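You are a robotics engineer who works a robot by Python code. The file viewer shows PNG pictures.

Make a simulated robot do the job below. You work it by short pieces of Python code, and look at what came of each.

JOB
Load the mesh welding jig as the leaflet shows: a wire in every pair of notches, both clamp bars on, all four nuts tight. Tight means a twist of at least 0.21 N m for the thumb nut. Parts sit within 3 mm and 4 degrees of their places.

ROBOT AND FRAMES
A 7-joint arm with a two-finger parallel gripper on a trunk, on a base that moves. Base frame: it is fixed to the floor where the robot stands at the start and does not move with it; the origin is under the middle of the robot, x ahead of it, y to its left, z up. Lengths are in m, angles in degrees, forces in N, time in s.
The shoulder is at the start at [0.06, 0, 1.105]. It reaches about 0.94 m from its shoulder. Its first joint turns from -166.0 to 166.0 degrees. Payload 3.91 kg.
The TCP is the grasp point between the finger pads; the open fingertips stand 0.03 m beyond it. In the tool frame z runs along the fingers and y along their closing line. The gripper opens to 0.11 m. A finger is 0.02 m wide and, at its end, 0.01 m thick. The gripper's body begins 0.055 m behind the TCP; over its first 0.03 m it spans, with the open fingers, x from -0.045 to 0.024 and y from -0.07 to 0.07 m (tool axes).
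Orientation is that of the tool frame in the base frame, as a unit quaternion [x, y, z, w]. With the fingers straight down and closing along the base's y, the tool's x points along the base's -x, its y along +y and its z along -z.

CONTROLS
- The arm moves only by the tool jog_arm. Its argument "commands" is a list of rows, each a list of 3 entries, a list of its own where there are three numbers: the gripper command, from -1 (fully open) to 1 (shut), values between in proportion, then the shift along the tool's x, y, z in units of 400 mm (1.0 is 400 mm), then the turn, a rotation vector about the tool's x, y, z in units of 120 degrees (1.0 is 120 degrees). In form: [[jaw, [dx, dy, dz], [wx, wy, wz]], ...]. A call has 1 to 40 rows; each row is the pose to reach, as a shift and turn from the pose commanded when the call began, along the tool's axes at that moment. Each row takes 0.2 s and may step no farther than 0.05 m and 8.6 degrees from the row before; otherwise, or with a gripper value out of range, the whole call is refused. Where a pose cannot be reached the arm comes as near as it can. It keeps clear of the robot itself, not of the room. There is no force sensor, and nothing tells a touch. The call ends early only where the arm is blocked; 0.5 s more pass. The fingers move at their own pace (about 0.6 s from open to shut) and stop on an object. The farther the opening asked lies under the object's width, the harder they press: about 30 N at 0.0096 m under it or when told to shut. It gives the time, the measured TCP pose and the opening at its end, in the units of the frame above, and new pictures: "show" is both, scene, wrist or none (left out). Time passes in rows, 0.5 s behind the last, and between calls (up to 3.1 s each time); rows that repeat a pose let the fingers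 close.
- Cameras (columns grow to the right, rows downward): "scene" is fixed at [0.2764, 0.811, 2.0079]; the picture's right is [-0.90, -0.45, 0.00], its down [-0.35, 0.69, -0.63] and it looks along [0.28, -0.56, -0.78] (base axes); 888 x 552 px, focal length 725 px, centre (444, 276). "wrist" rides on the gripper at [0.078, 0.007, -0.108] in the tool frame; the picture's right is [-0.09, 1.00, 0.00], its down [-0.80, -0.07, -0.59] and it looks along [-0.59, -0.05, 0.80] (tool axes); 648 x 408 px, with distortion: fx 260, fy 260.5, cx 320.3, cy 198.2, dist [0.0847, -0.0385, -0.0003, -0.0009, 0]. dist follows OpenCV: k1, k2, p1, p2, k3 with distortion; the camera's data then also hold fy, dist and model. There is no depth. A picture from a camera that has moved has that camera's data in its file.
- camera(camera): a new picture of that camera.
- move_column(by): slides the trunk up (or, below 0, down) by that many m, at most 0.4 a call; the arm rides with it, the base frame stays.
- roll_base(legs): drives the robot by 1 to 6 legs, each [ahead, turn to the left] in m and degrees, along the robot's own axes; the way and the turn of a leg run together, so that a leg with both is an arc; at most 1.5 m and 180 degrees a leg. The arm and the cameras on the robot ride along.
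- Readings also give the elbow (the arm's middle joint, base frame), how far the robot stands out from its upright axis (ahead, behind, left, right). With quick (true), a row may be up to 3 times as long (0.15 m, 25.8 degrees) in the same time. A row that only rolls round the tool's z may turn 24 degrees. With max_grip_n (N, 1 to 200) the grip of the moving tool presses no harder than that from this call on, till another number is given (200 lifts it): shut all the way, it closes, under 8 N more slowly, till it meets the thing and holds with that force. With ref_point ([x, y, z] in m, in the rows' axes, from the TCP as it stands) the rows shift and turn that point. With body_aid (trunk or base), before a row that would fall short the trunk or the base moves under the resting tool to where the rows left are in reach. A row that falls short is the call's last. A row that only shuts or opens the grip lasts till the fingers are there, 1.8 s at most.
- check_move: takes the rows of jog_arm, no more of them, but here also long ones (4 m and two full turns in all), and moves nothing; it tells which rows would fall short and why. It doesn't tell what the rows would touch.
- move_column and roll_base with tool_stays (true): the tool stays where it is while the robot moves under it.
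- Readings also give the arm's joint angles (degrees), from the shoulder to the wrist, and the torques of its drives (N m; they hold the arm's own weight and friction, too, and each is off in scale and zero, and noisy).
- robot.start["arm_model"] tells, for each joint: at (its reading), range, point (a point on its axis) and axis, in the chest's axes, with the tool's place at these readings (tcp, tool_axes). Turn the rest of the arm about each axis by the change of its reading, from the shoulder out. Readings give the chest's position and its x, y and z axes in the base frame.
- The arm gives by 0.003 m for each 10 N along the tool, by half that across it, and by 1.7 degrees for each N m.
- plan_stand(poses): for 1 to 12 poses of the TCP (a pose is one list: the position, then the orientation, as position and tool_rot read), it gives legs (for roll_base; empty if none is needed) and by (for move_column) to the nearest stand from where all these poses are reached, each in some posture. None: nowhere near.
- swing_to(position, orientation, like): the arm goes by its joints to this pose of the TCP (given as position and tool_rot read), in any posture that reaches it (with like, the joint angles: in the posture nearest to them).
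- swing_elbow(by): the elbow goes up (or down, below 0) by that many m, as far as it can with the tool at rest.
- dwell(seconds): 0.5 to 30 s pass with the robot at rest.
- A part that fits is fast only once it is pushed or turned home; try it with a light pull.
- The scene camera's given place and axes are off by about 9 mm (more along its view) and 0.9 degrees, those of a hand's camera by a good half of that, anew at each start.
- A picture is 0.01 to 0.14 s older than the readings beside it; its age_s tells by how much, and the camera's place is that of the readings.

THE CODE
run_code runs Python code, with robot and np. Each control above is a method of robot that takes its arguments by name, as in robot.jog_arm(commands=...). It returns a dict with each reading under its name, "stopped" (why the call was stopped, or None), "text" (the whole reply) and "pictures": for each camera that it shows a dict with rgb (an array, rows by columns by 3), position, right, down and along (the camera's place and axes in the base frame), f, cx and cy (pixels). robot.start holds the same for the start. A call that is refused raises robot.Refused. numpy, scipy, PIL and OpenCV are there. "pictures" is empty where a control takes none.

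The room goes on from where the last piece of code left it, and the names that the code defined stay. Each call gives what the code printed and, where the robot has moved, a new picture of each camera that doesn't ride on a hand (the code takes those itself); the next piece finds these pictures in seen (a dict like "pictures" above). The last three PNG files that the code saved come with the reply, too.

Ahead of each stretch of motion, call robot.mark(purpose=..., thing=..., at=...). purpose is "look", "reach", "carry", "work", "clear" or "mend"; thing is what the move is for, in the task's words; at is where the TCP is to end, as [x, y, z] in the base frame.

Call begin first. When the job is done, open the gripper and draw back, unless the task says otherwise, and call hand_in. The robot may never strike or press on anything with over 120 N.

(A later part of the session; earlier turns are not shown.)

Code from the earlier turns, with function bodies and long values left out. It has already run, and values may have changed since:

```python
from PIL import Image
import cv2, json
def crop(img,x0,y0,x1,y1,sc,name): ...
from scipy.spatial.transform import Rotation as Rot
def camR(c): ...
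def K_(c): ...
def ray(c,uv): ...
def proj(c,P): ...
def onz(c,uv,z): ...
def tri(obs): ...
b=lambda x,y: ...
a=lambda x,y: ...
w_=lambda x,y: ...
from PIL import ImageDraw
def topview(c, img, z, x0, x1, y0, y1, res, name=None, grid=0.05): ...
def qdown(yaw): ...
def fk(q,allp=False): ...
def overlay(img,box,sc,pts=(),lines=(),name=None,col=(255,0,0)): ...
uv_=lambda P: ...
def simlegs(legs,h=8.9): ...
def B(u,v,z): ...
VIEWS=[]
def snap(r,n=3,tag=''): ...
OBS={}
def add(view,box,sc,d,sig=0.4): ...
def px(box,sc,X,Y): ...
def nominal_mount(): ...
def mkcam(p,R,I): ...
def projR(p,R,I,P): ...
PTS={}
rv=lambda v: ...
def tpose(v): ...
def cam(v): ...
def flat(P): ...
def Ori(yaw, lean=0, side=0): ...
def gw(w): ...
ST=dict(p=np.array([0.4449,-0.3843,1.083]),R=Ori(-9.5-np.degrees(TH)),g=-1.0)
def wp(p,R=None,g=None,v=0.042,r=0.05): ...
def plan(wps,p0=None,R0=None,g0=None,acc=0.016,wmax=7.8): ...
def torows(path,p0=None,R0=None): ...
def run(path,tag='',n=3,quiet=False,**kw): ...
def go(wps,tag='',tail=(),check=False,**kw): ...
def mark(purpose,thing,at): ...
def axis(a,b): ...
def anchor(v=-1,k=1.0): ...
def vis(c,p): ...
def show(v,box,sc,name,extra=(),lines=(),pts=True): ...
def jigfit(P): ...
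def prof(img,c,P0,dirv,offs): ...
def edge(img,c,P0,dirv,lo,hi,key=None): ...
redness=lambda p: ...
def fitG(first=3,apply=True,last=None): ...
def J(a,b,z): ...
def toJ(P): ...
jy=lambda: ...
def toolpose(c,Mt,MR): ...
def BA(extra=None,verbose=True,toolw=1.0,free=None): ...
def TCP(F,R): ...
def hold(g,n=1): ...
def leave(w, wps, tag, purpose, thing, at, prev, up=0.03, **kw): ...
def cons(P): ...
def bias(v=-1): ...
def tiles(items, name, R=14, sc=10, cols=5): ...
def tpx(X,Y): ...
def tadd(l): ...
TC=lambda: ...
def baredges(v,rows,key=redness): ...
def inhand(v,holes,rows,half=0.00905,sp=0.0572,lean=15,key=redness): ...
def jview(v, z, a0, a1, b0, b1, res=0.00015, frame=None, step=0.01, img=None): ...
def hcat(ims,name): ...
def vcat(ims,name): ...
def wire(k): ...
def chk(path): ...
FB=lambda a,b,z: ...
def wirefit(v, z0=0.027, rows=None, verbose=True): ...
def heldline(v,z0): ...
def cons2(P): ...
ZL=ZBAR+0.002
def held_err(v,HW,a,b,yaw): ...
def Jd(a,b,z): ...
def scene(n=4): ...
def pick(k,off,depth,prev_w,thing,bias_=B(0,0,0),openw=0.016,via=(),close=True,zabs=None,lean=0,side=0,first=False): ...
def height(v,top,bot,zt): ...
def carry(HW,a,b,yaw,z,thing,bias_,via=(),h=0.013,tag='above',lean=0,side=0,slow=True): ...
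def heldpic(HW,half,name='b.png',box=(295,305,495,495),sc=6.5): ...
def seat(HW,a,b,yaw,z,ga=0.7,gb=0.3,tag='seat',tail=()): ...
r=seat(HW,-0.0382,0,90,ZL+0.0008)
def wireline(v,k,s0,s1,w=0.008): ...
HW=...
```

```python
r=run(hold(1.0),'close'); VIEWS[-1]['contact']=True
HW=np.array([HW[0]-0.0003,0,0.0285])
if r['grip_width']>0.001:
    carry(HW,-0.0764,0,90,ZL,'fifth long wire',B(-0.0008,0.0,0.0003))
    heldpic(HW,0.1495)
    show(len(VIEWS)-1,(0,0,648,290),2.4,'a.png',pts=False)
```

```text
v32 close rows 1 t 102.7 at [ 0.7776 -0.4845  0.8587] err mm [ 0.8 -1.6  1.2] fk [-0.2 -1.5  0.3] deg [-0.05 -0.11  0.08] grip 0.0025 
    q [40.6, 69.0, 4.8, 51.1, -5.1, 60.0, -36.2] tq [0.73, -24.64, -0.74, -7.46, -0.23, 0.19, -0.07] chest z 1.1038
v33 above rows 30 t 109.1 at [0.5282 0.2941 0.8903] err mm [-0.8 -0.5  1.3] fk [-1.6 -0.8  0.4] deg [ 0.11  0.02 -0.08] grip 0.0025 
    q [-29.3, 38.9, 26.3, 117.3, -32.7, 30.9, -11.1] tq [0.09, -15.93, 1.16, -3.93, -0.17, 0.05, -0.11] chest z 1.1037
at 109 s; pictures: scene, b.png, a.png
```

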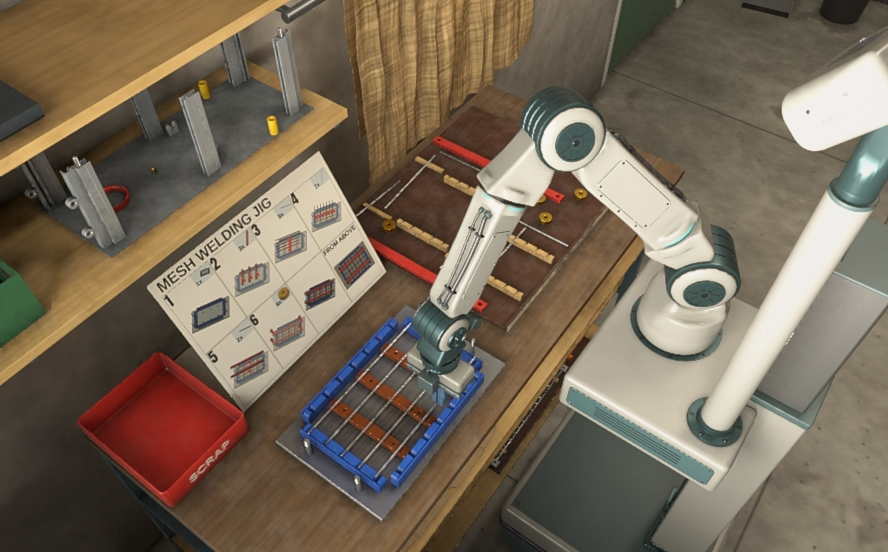

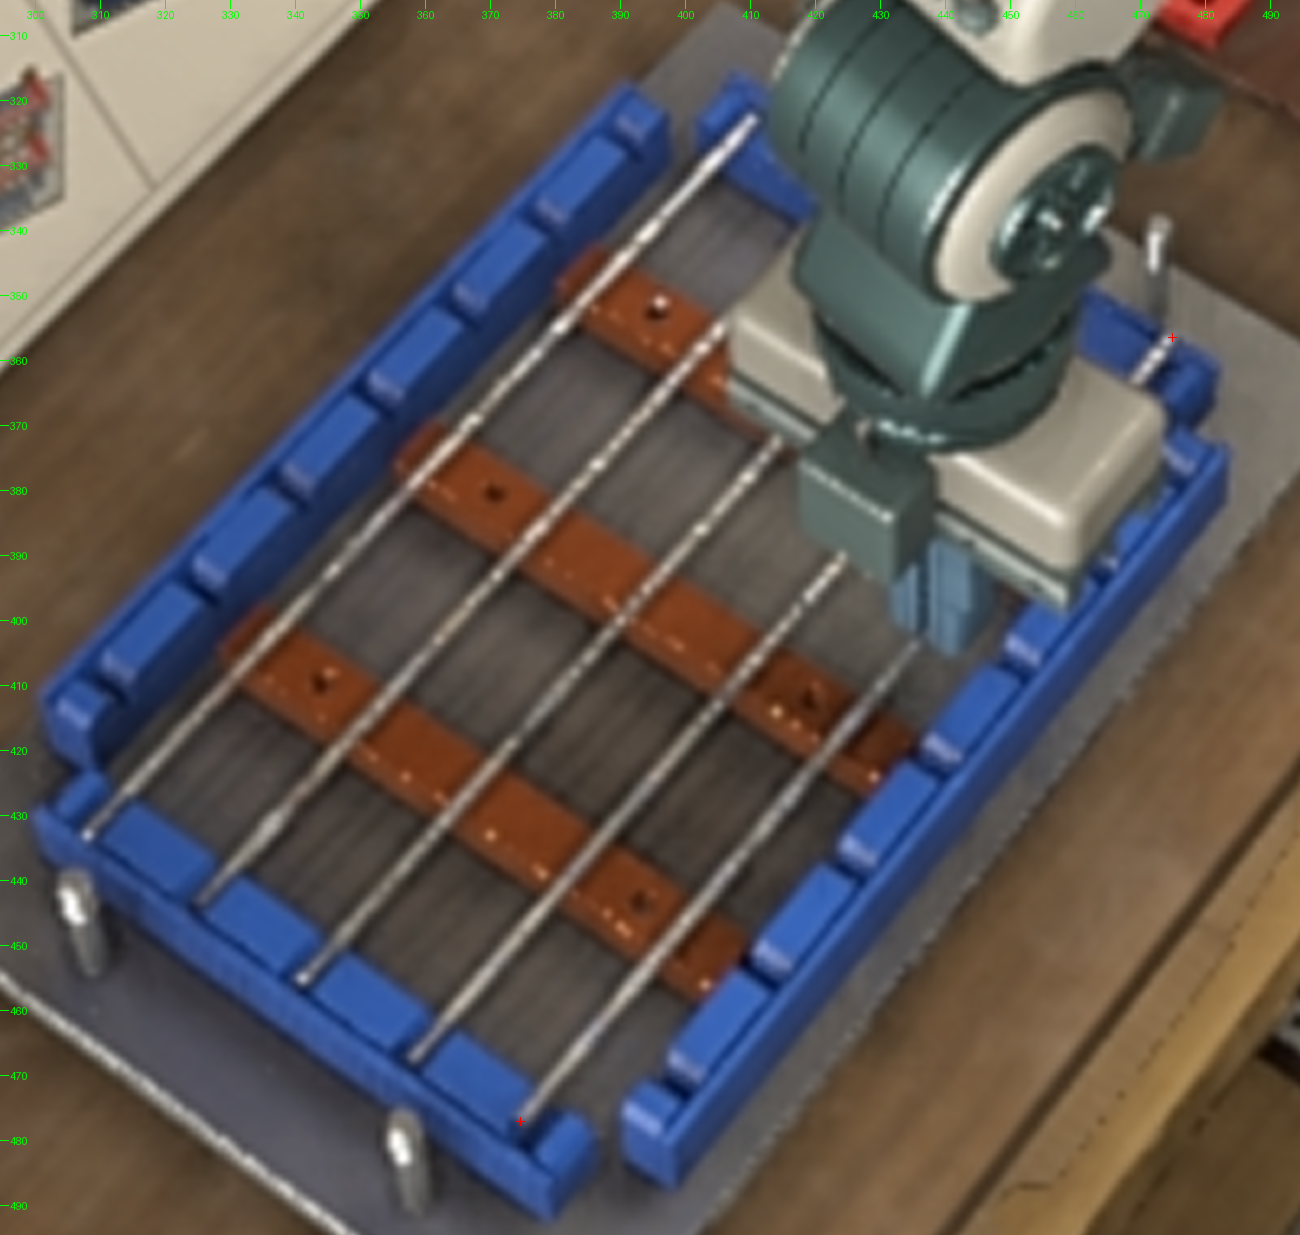

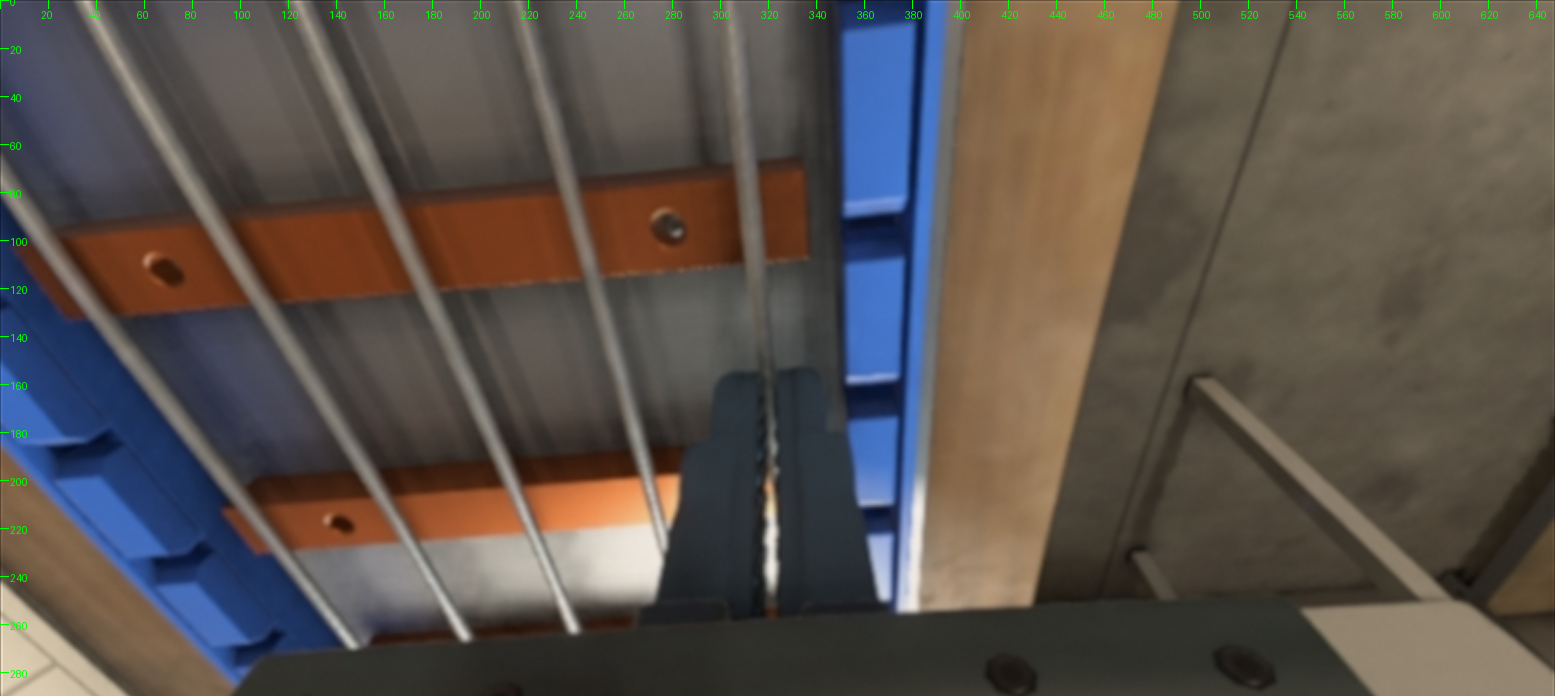

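```python
r=seat(HW,-0.0764,0,90,ZL+0.0012)
TIP=0.0323; ZS=ZL+0.004
c,d,y=wire('S10'); print(uv_(c),y)
HW=pick('S10',-0.0191,0,0.009,'cross wire',B(0,-0.0006,0.0005),openw=0.014,zabs=0.8393)
show(len(VIEWS)-1,(0,0,648,290),2.4,'a.png')
overlay(scene(),(295,305,495,495),6.5,name='b.png')
```

```text
held at [-0.0763 -0.0004  0.8619] yaw err -0.08
v34 seat rows 3 t 110.0 at [0.5284 0.2946 0.8784] err mm [-0.5 -0.   2.3] fk [-1.1  0.2  0.9] deg [ 0.26  0.11 -0.14] grip 0.0025 
    q [-30.1, 40.5, 25.2, 117.0, -33.6, 29.4, -10.4] tq [1.65, -15.95, 0.17, -4.67, -0.35, 0.32, -0.12] chest z 1.1038
now at [-0.0761  0.0002  0.8501]
[ 0.6352 -0.0736  0.8422] 89.74274040461074
v35 atS10 rows 20 t 114.4 at [ 0.6355 -0.0925  0.8687] err mm [ 0.4 -0.4 -0.1] fk [-0.2  0.1 -0.7] deg [ 0.12 -0.11 -0.18] grip 0.0143 
    q [22.5, 36.7, 19.4, 126.6, -32.7, 21.3, -66.1] tq [0.51, -14.52, 0.32, -3.37, -0.18, 0.09, -0.15] chest z 1.1038
wire in tool [-0.0189  0.0005  0.0265] [-1.      0.0031  0.0024]
at 114 s; pictures: scene, a.png, b.png
```

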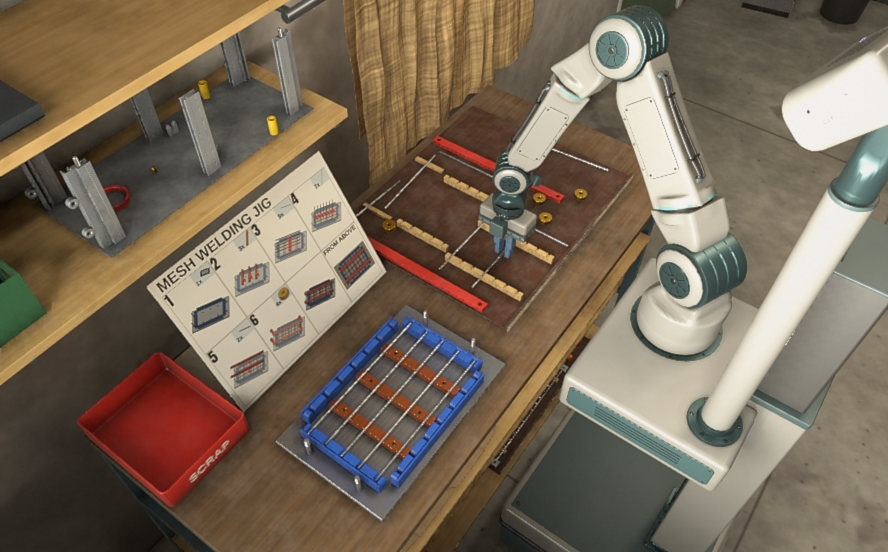

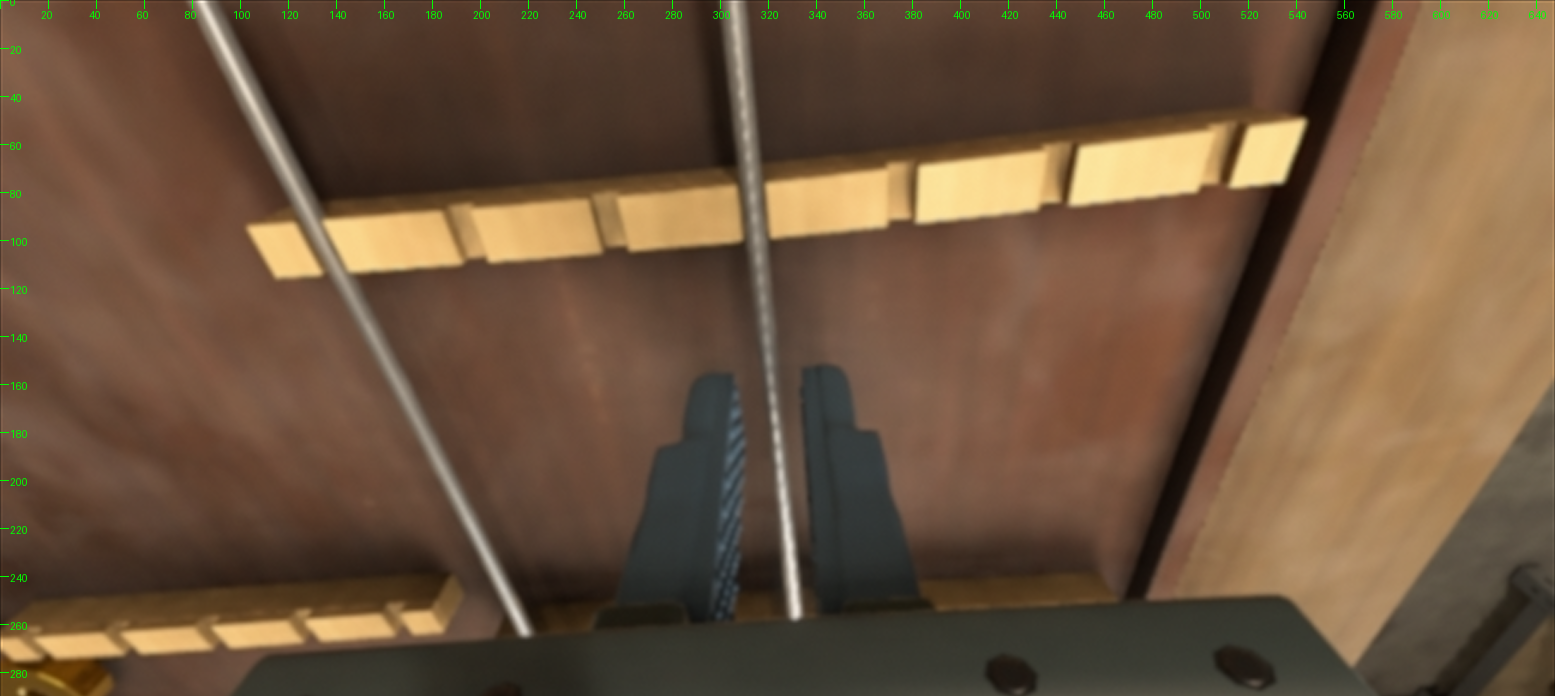

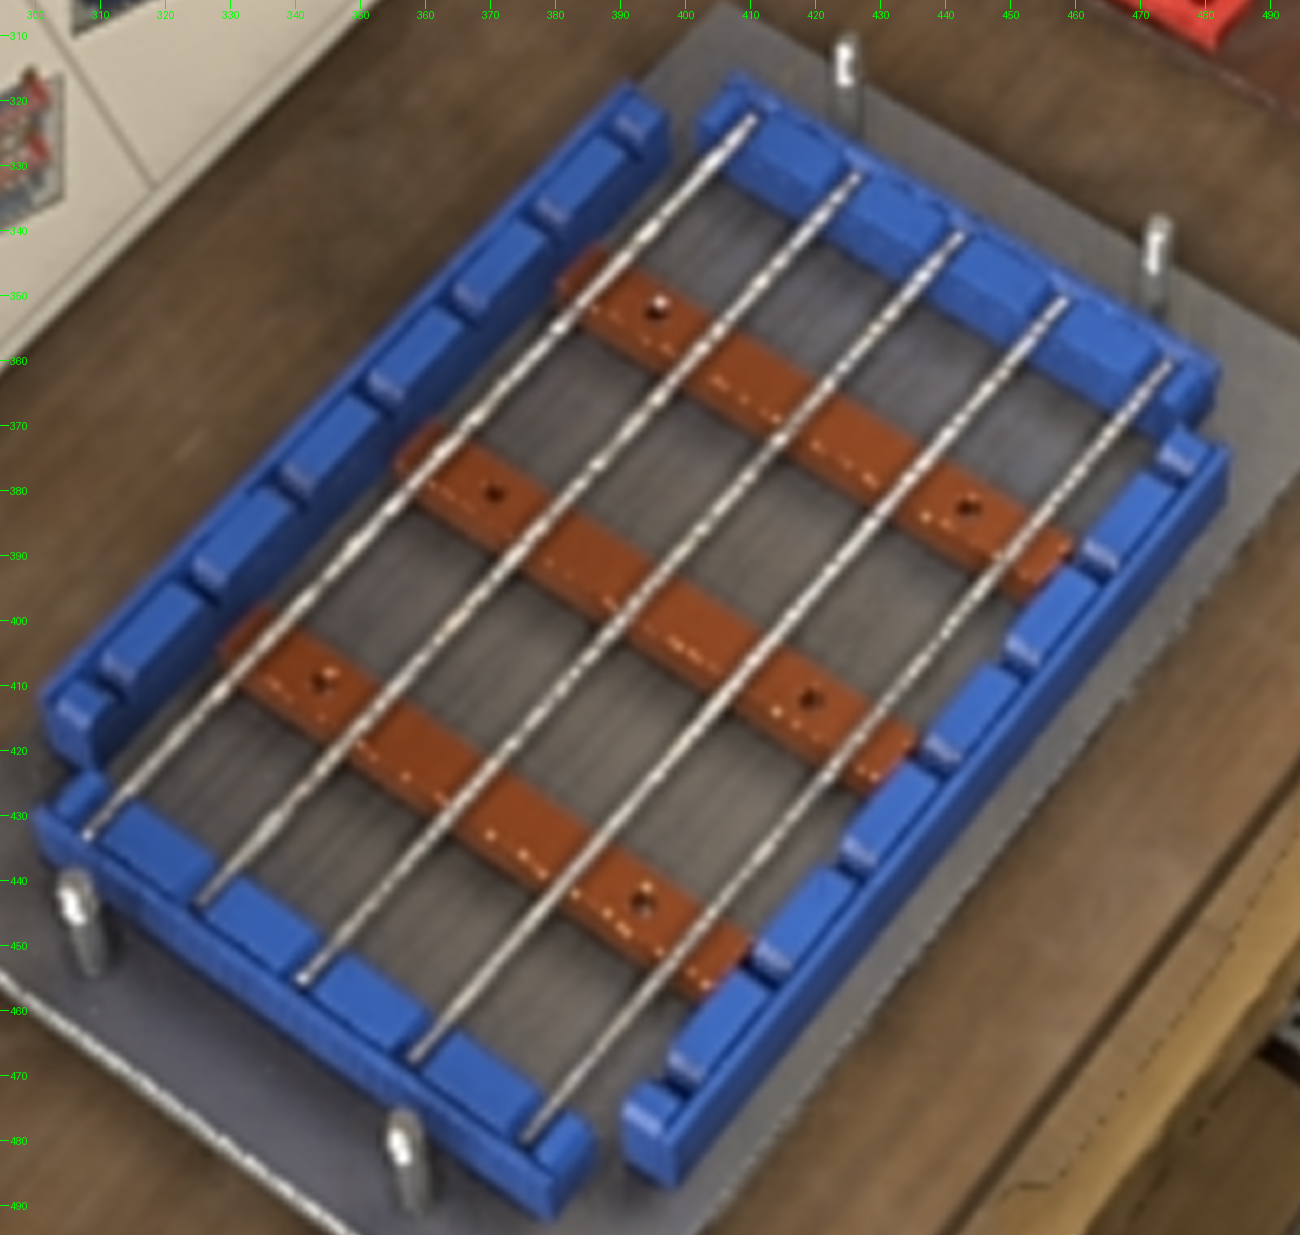

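```python
r=run(hold(1.0),'close')
HW=np.array([HW[0],0,0.0275])
if r['grip_width']>0.001:
    carry(HW,0,0.1146,0,ZS,'cross wire',B(-0.0005,0.0005,0.0005))
    heldpic(HW,0.1045,box=(285,320,465,495),sc=7)
    show(len(VIEWS)-1,(0,0,648,290),2.4,'a.png')
```

```text
v36 close rows 1 t 115.0 at [ 0.635  -0.0928  0.8691] err mm [-0.  -0.7  0.3] fk [-0.8  0.1 -0.2] deg [ 0.12 -0.08 -0.17] grip 0.0026 
    q [22.6, 36.6, 19.5, 126.7, -32.7, 21.4, -66.1] tq [1.09, -14.86, 0.89, -3.77, -0.11, 0.09, -0.17] chest z 1.1037
v37 above rows 24 t 120.3 at [0.5866 0.4462 0.8927] err mm [-0.4  0.6  0.9] fk [-0.9 -0.6  0.6] deg [0.12 0.17 0.08] grip 0.0026 
    q [-49.2, 52.1, 10.3, 81.8, -10.8, 47.0, 62.6] tq [0.48, -22.04, -0.17, -6.14, -0.09, 0.1, -0.19] chest z 1.1044
at 120 s; pictures: scene, b.png, a.png
```

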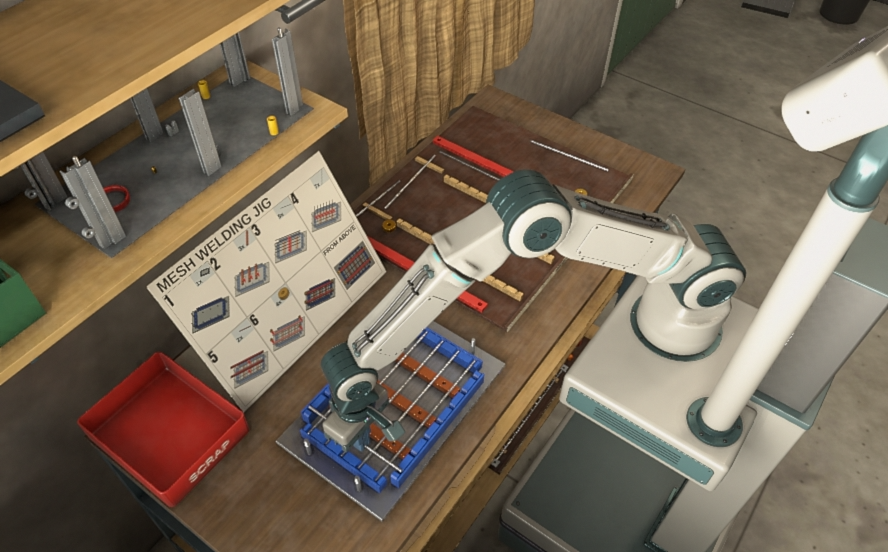

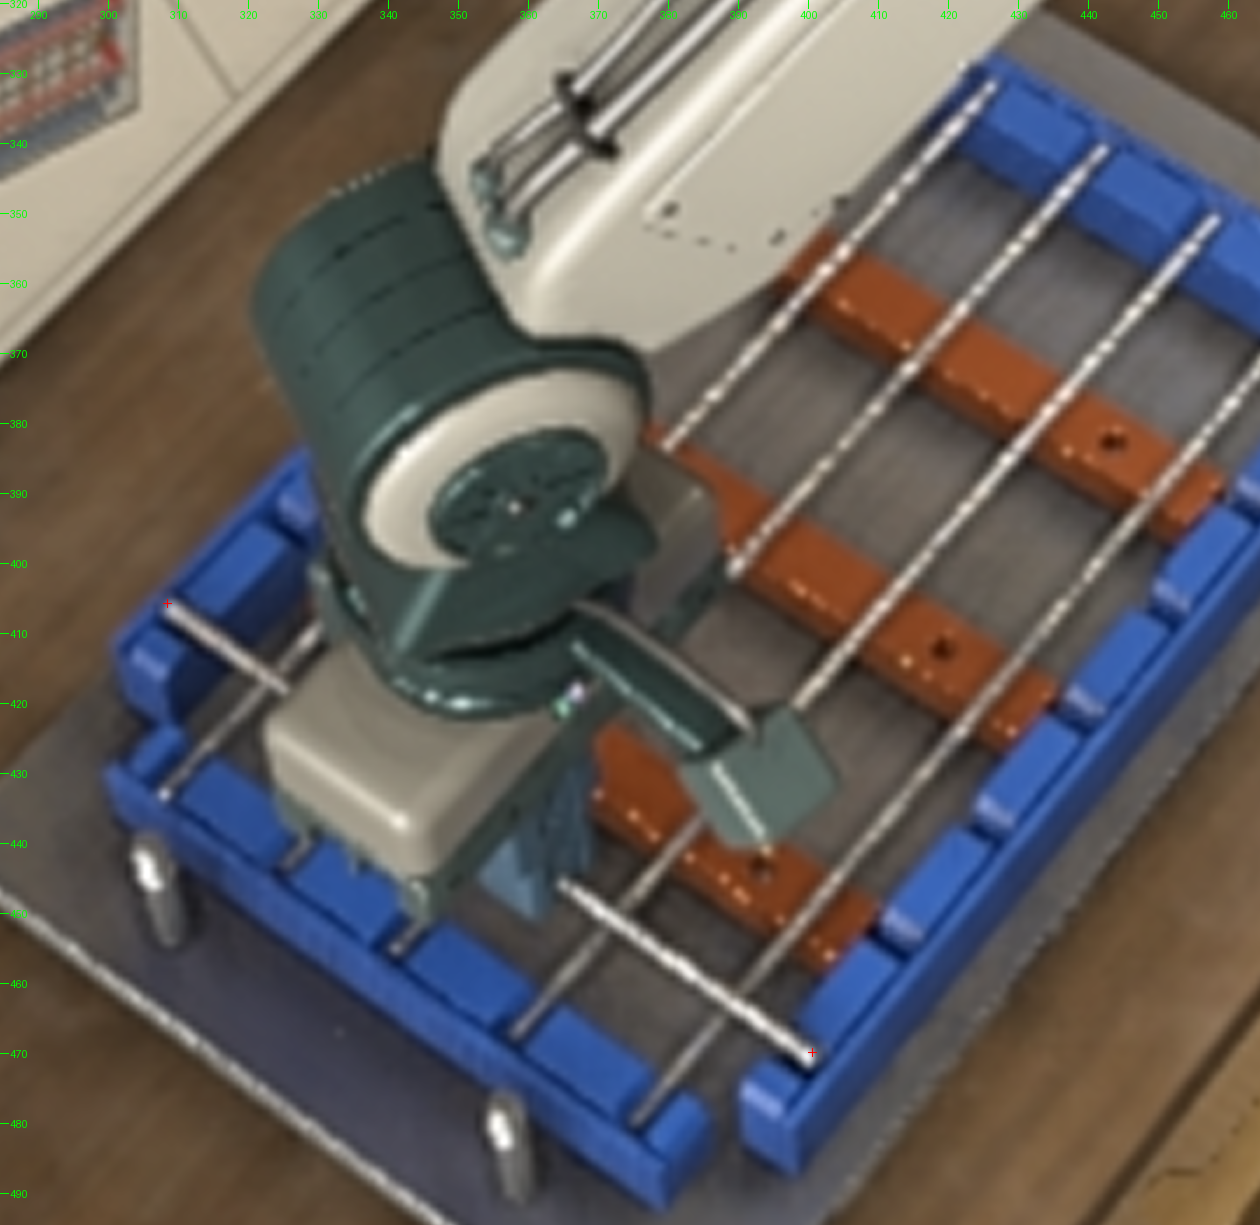

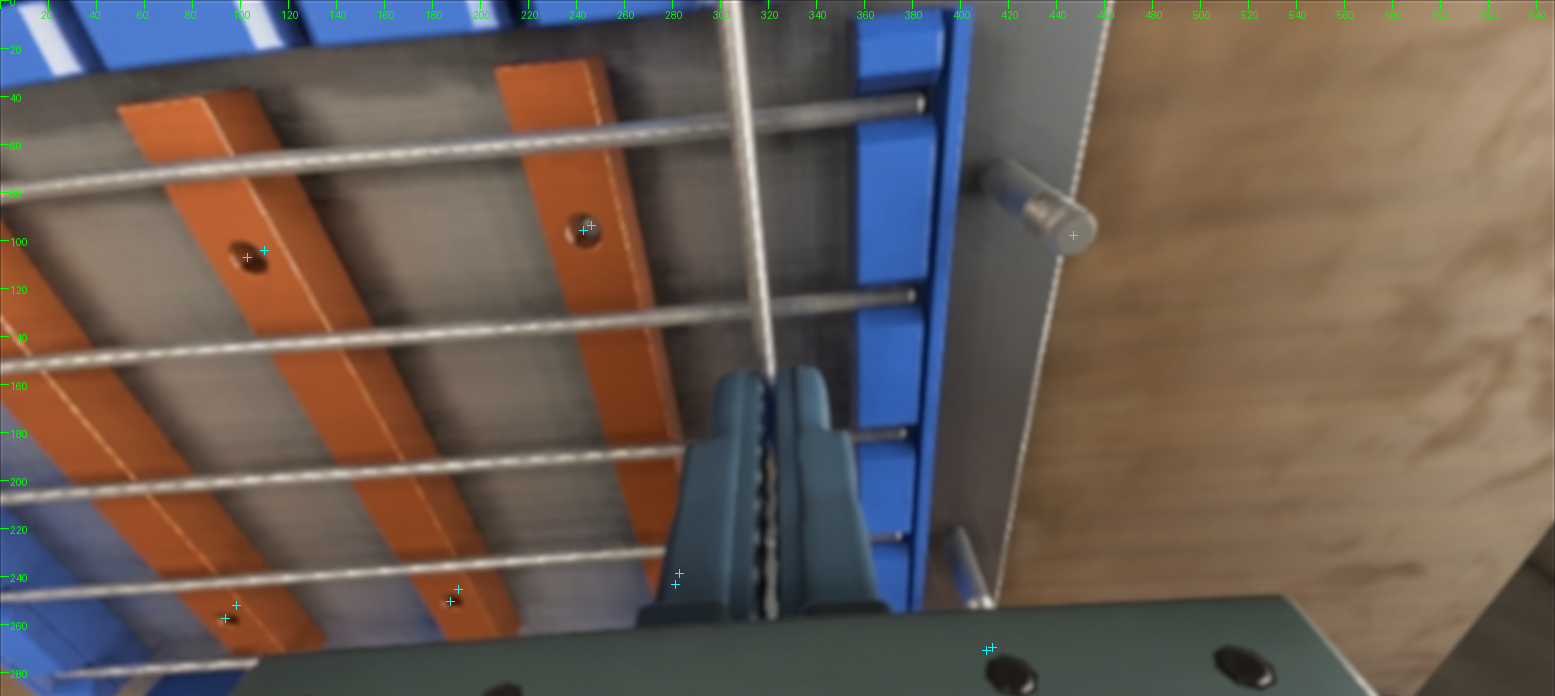

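```python
r=seat(HW,0,0.1146,0,ZS,ga=0.5,gb=0.5)
HW=pick('S9',-0.0191,0,0.012,'second cross wire',B(0,-0.0006,0.0003),openw=0.016,zabs=0.8393)
overlay(scene(),(285,320,465,495),7,name='b.png')
if abs(HW[1])<0.003:
    r=run(hold(1.0),'close')
    show(len(VIEWS)-2,(0,0,648,290),2.4,'a.png')
    HW=np.array([HW[0],0,HW[2]+0.0012])
    if r['grip_width']>0.001:
        carry(HW,0,0.0764,0,ZS,'second cross wire',B(-0.0005,0.0003,0.0007))
        heldpic(HW,0.1045,box=(285,320,465,495),sc=7,name='c.png')
```

```text
held at [0.0001 0.1148 0.8651] yaw err 0.08
v38 seat rows 3 t 121.3 at [0.587  0.4457 0.8807] err mm [0.  0.3 2.2] fk [ 0.3 -0.2  2.8] deg [ 0.27 -0.06 -0.02] grip 0.0026 
    q [-49.3, 53.2, 10.0, 81.7, -10.9, 45.7, 62.7] tq [-0.3, -19.56, -0.32, -4.44, -0.2, 0.27, -0.1] chest z 1.1045
now at [0.0005 0.1144 0.8533]
v39 atS9 rows 24 t 127.0 at [ 0.7192 -0.0925  0.8691] err mm [0.4 0.3 0.1] fk [ 0.2 -0.9  0.3] deg [-0.05  0.08 -0.  ] grip 0.0154 
    q [24.3, 44.5, 25.1, 110.2, -33.6, 32.8, -67.0] tq [0.34, -17.71, 1.24, -4.3, -0.16, 0.05, -0.09] chest z 1.1048
wire in tool [-0.0182  0.0004  0.0268] [-1.     0.    -0.002]
v40 close rows 1 t 127.7 at [ 0.7194 -0.0927  0.8693] err mm [0.7 0.1 0.3] fk [ 0.2 -0.7  0.3] deg [-0.03  0.09 -0.  ] grip 0.0023 
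    q [24.3, 44.5, 25.1, 110.2, -33.5, 32.8, -67.1] tq [0.64, -17.89, 1.49, -4.34, -0.17, 0.1, -0.12] chest z 1.1048
v41 above rows 24 t 133.0 at [0.5854 0.4061 0.8929] err mm [-2.1 -1.5  0.8] fk [-1.6 -1.5  0.1] deg [ 0.31 -0.06  0.12] grip 0.0023 
    q [-46.0, 48.2, 10.9, 90.4, -11.9, 42.3, 61.7] tq [0.99, -21.11, 0.06, -5.98, -0.1, 0.26, -0.13] chest z 1.1045
at 133 s; pictures: scene, b.png, a.png, c.png
```

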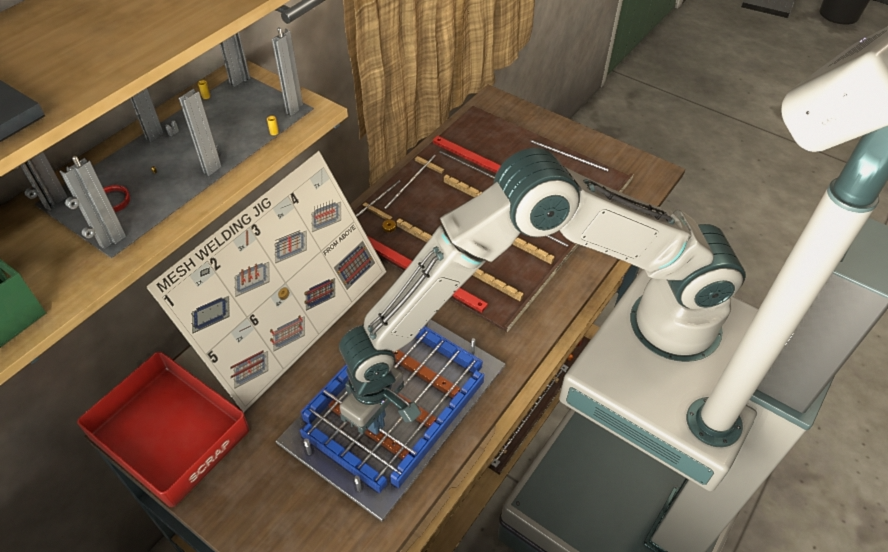

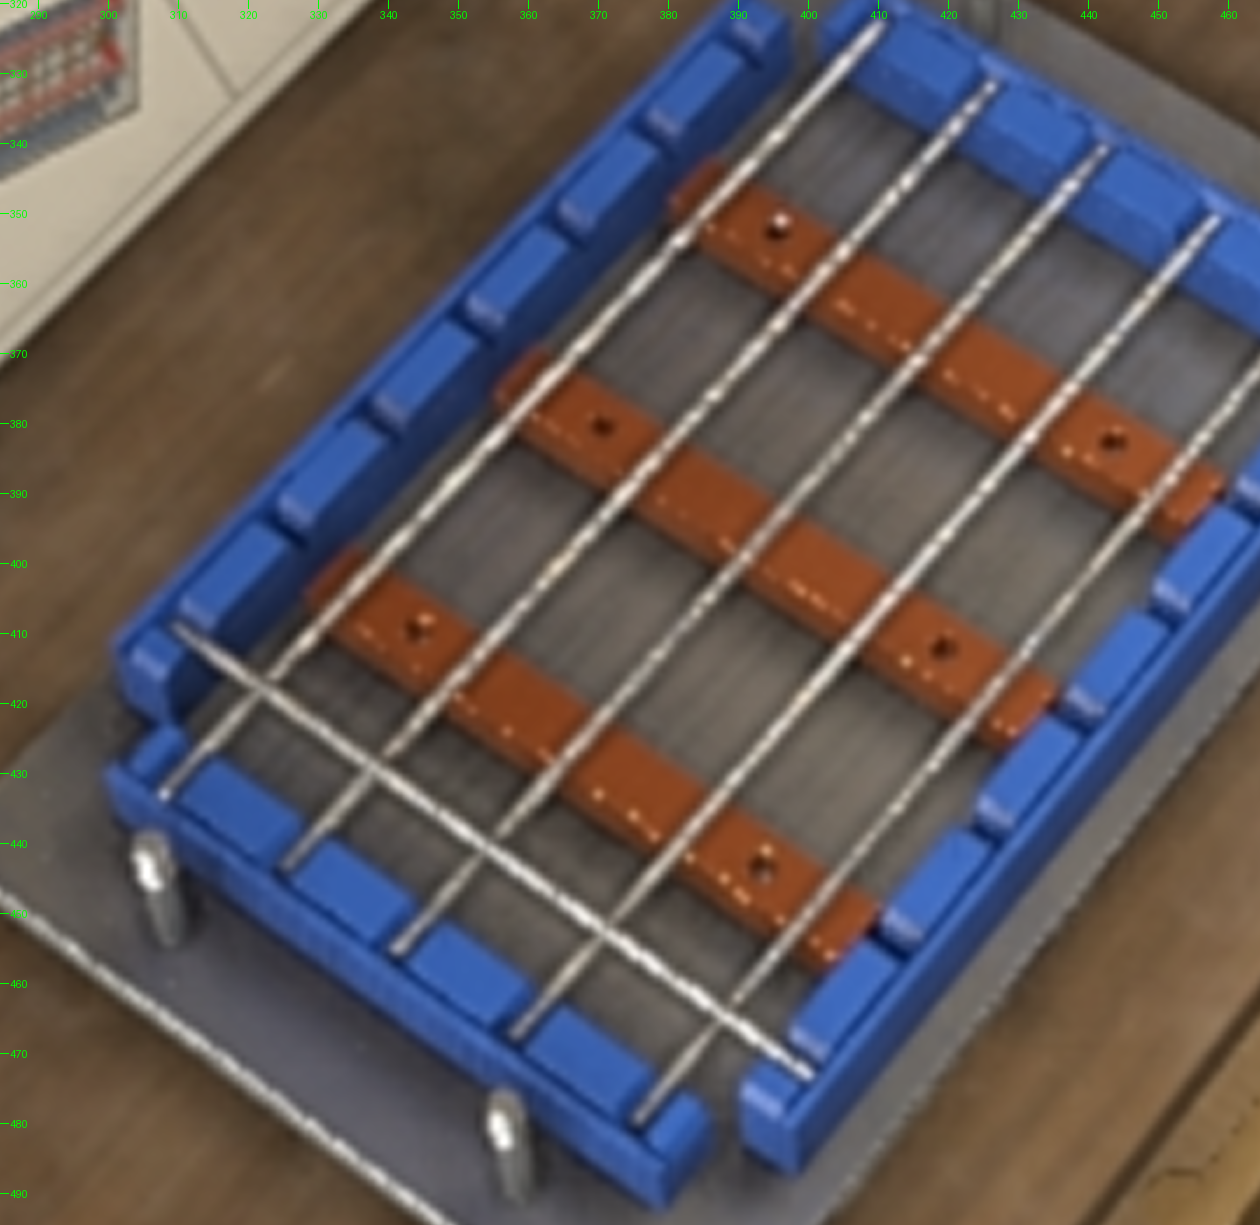

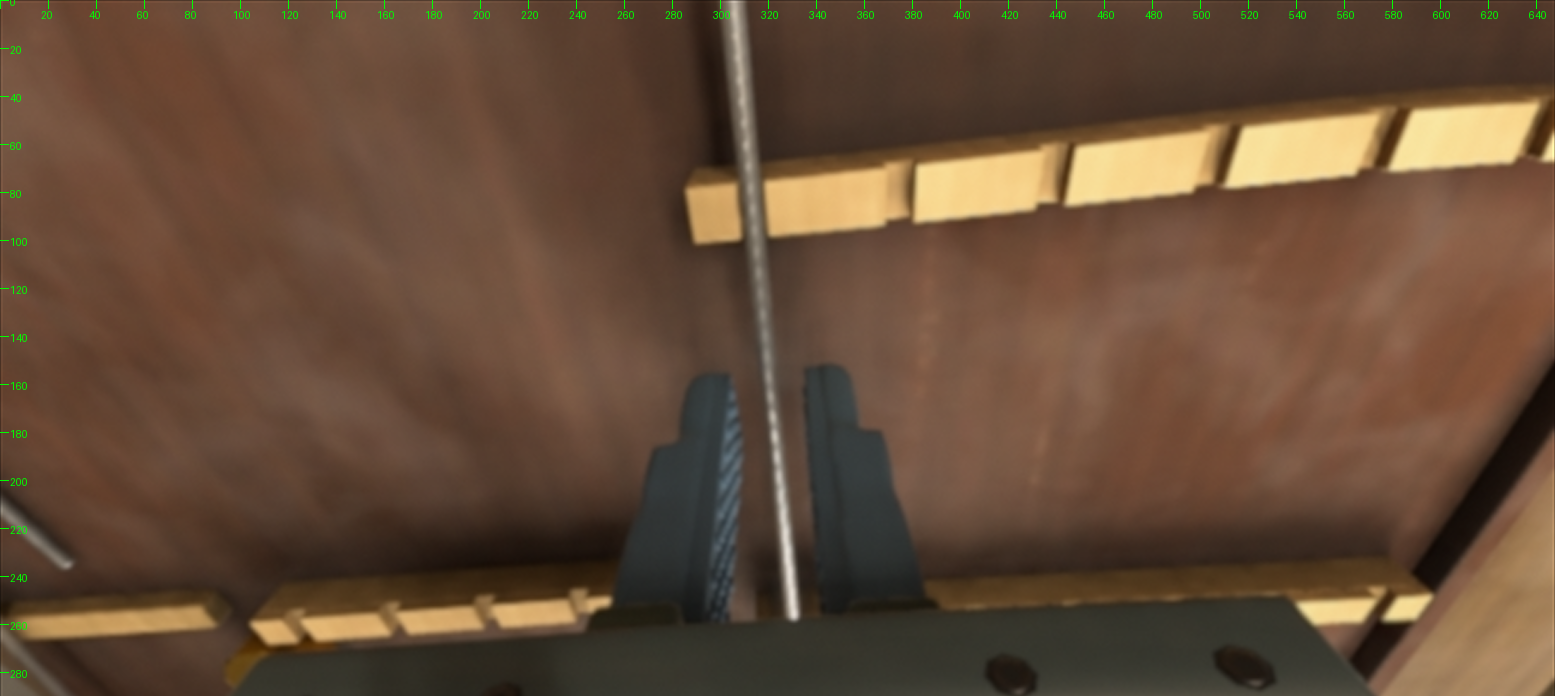

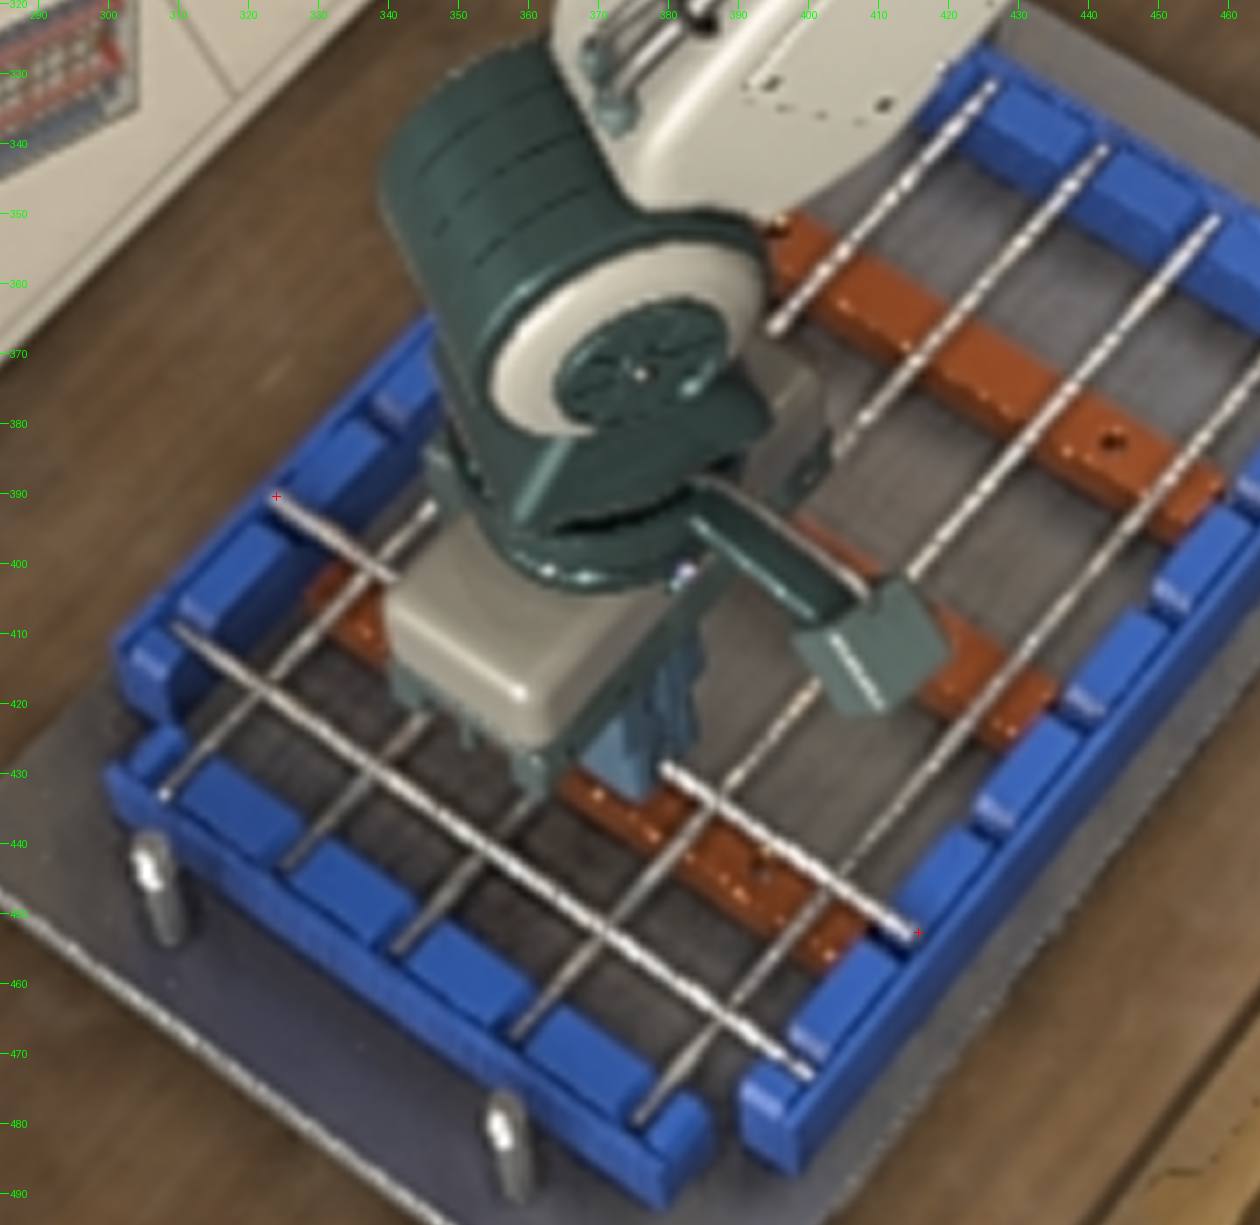

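```python
tiles([(41,PTS[k],k) for k in ('B1jn','B2jn','B3jn','B2jf','snl')]+[(37,PTS[k],k) for k in ('B1jn','B2jn','B2jf','B3jf','snl')]+[(38,PTS[k],k) for k in ('B1jn','B2jn','snl')]+[(39,onz(cam('S'),OBS[('S','S11l')][0],0.8297),'S11l'),(6,PTS['snl'],'snl')],'a.png')
```

```text
at 133 s; pictures: a.png
```

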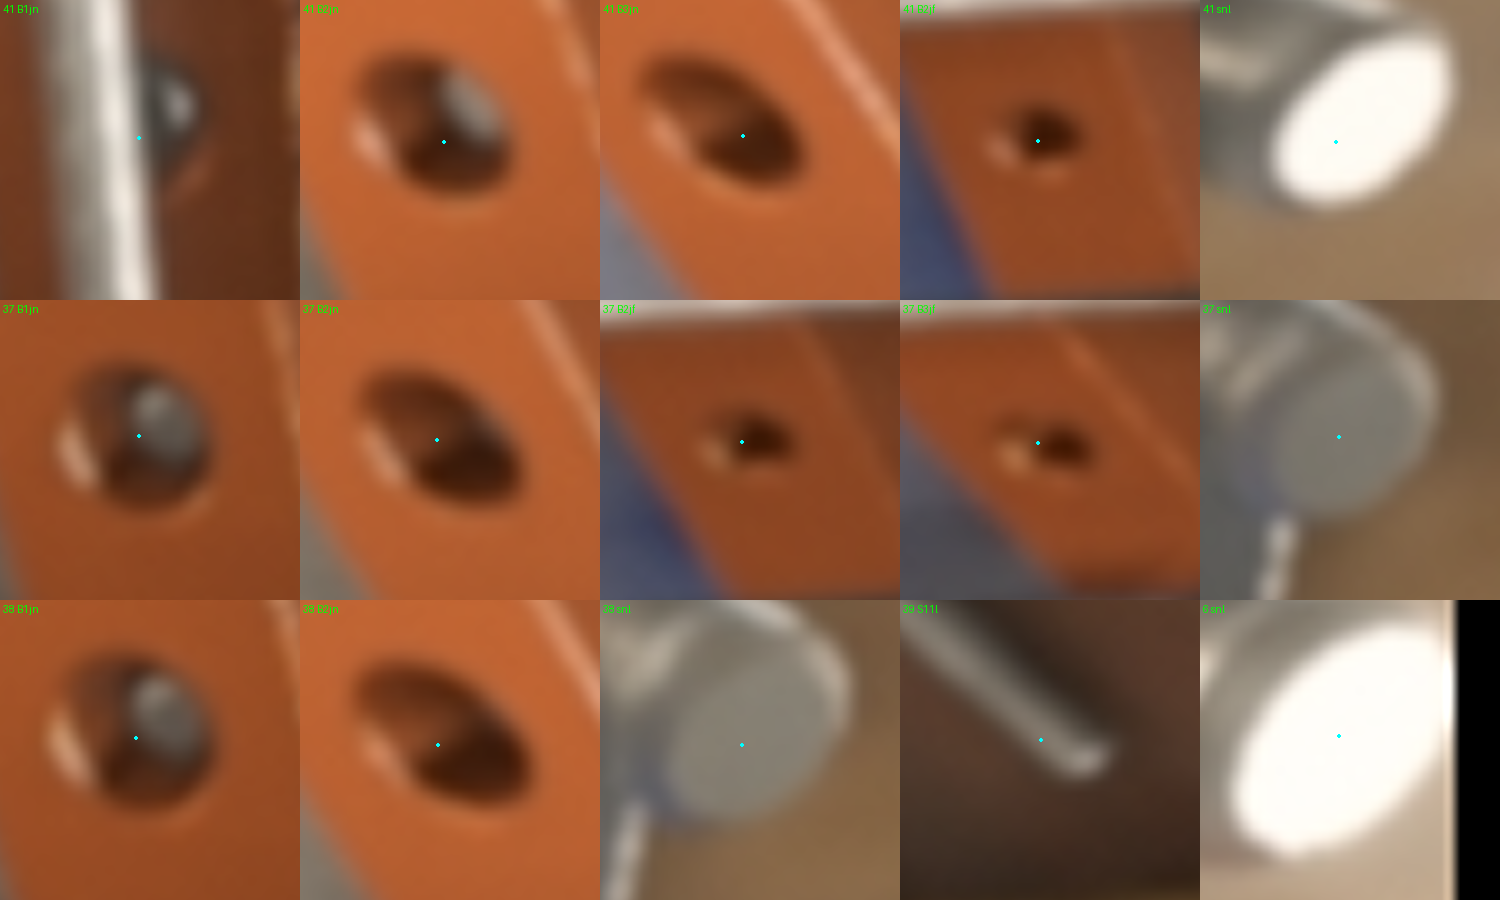

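```python
tadd([(432,130,0.4),(720,127,0.4),(1034,139,0.4),(1361,118,0.3),(135,441,0.4),(438,444,0.4),(745,441,0.4),(1044,447,0.4),(1346,438,0.5),(133,736,0.4),(441,738,0.4),(750,737,0.5),(1086,757,0.7),(1347,740,0.6)])
names=BA(cons2,verbose=False)
print(uv_(bias(41)),uv_(bias(37)),uv_(bias(38)),uv_(PTS['S11l']),uv_(PTS['S11r']),toJ(PTS['snl']))
HW[0]-=0.0005
r=seat(HW,0,0.0764,0,ZS+0.0007,ga=0.7,gb=0.7)
c,d,y=wire('S6'); print(uv_(c),y)
HW=pick('S6',-0.0573,0,0.012,'third cross wire',B(-0.0006,-0.0003,0.0003),openw=0.0155,zabs=0.8274); VIEWS[-1]['contact']=True
overlay(scene(),(285,320,465,495),7,name='b.png')
show(len(VIEWS)-1,(0,0,648,290),2.4,'a.png')
```

```text
jig [ 0.6047  0.3315  0.0571  0.0763  0.057   0.171   0.1219  0.1898 -0.    ] -0.3041603883569948 z pin/stud/plate 0.840742886551151 0.8784159033300694 0.8295914358119624 wire 0.8295602607301925 bar 0.8422836957004325
[-0.0013 -0.0015  0.0003] [-0.0006  0.0005  0.0009] [0.0001 0.0001 0.0025] [ 0.9332 -0.0518  0.8299] [ 0.9427 -0.2615  0.8397] [-0.0569  0.1711  0.8784]
held at [-0.0002  0.0747  0.8644] yaw err 0.08
v42 seat rows 3 t 134.0 at [0.5872 0.4082 0.8808] err mm [-0.3 -0.6  0.5] fk [-0.8 -0.   0.7] deg [0.28 0.01 0.05] grip 0.0023 
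    q [-46.3, 49.7, 10.6, 89.6, -11.9, 41.6, 61.8] tq [0.95, -19.53, 0.28, -5.82, -0.13, 0.12, -0.18] chest z 1.1045
now at [0.0009 0.0768 0.8528]
[ 0.6395 -0.1989  0.8295] -0.25243503300456965
v43 atS6 rows 25 t 139.7 at [ 0.5835 -0.1995  0.8587] err mm [ 0.7 -1.1  1.6] fk [-0.1 -2.1  1.1] deg [ 0.25  0.02 -0.05] grip 0.0156 
    q [27.0, 35.3, 4.0, 130.4, -8.3, 14.7, -15.9] tq [0.03, -14.21, -0.71, -2.64, -0.19, 0.06, -0.11] chest z 1.1041
wire in tool [-0.0561  0.0007  0.0292] [-1.      0.0009 -0.0001]
at 140 s; pictures: scene, b.png, a.png
```

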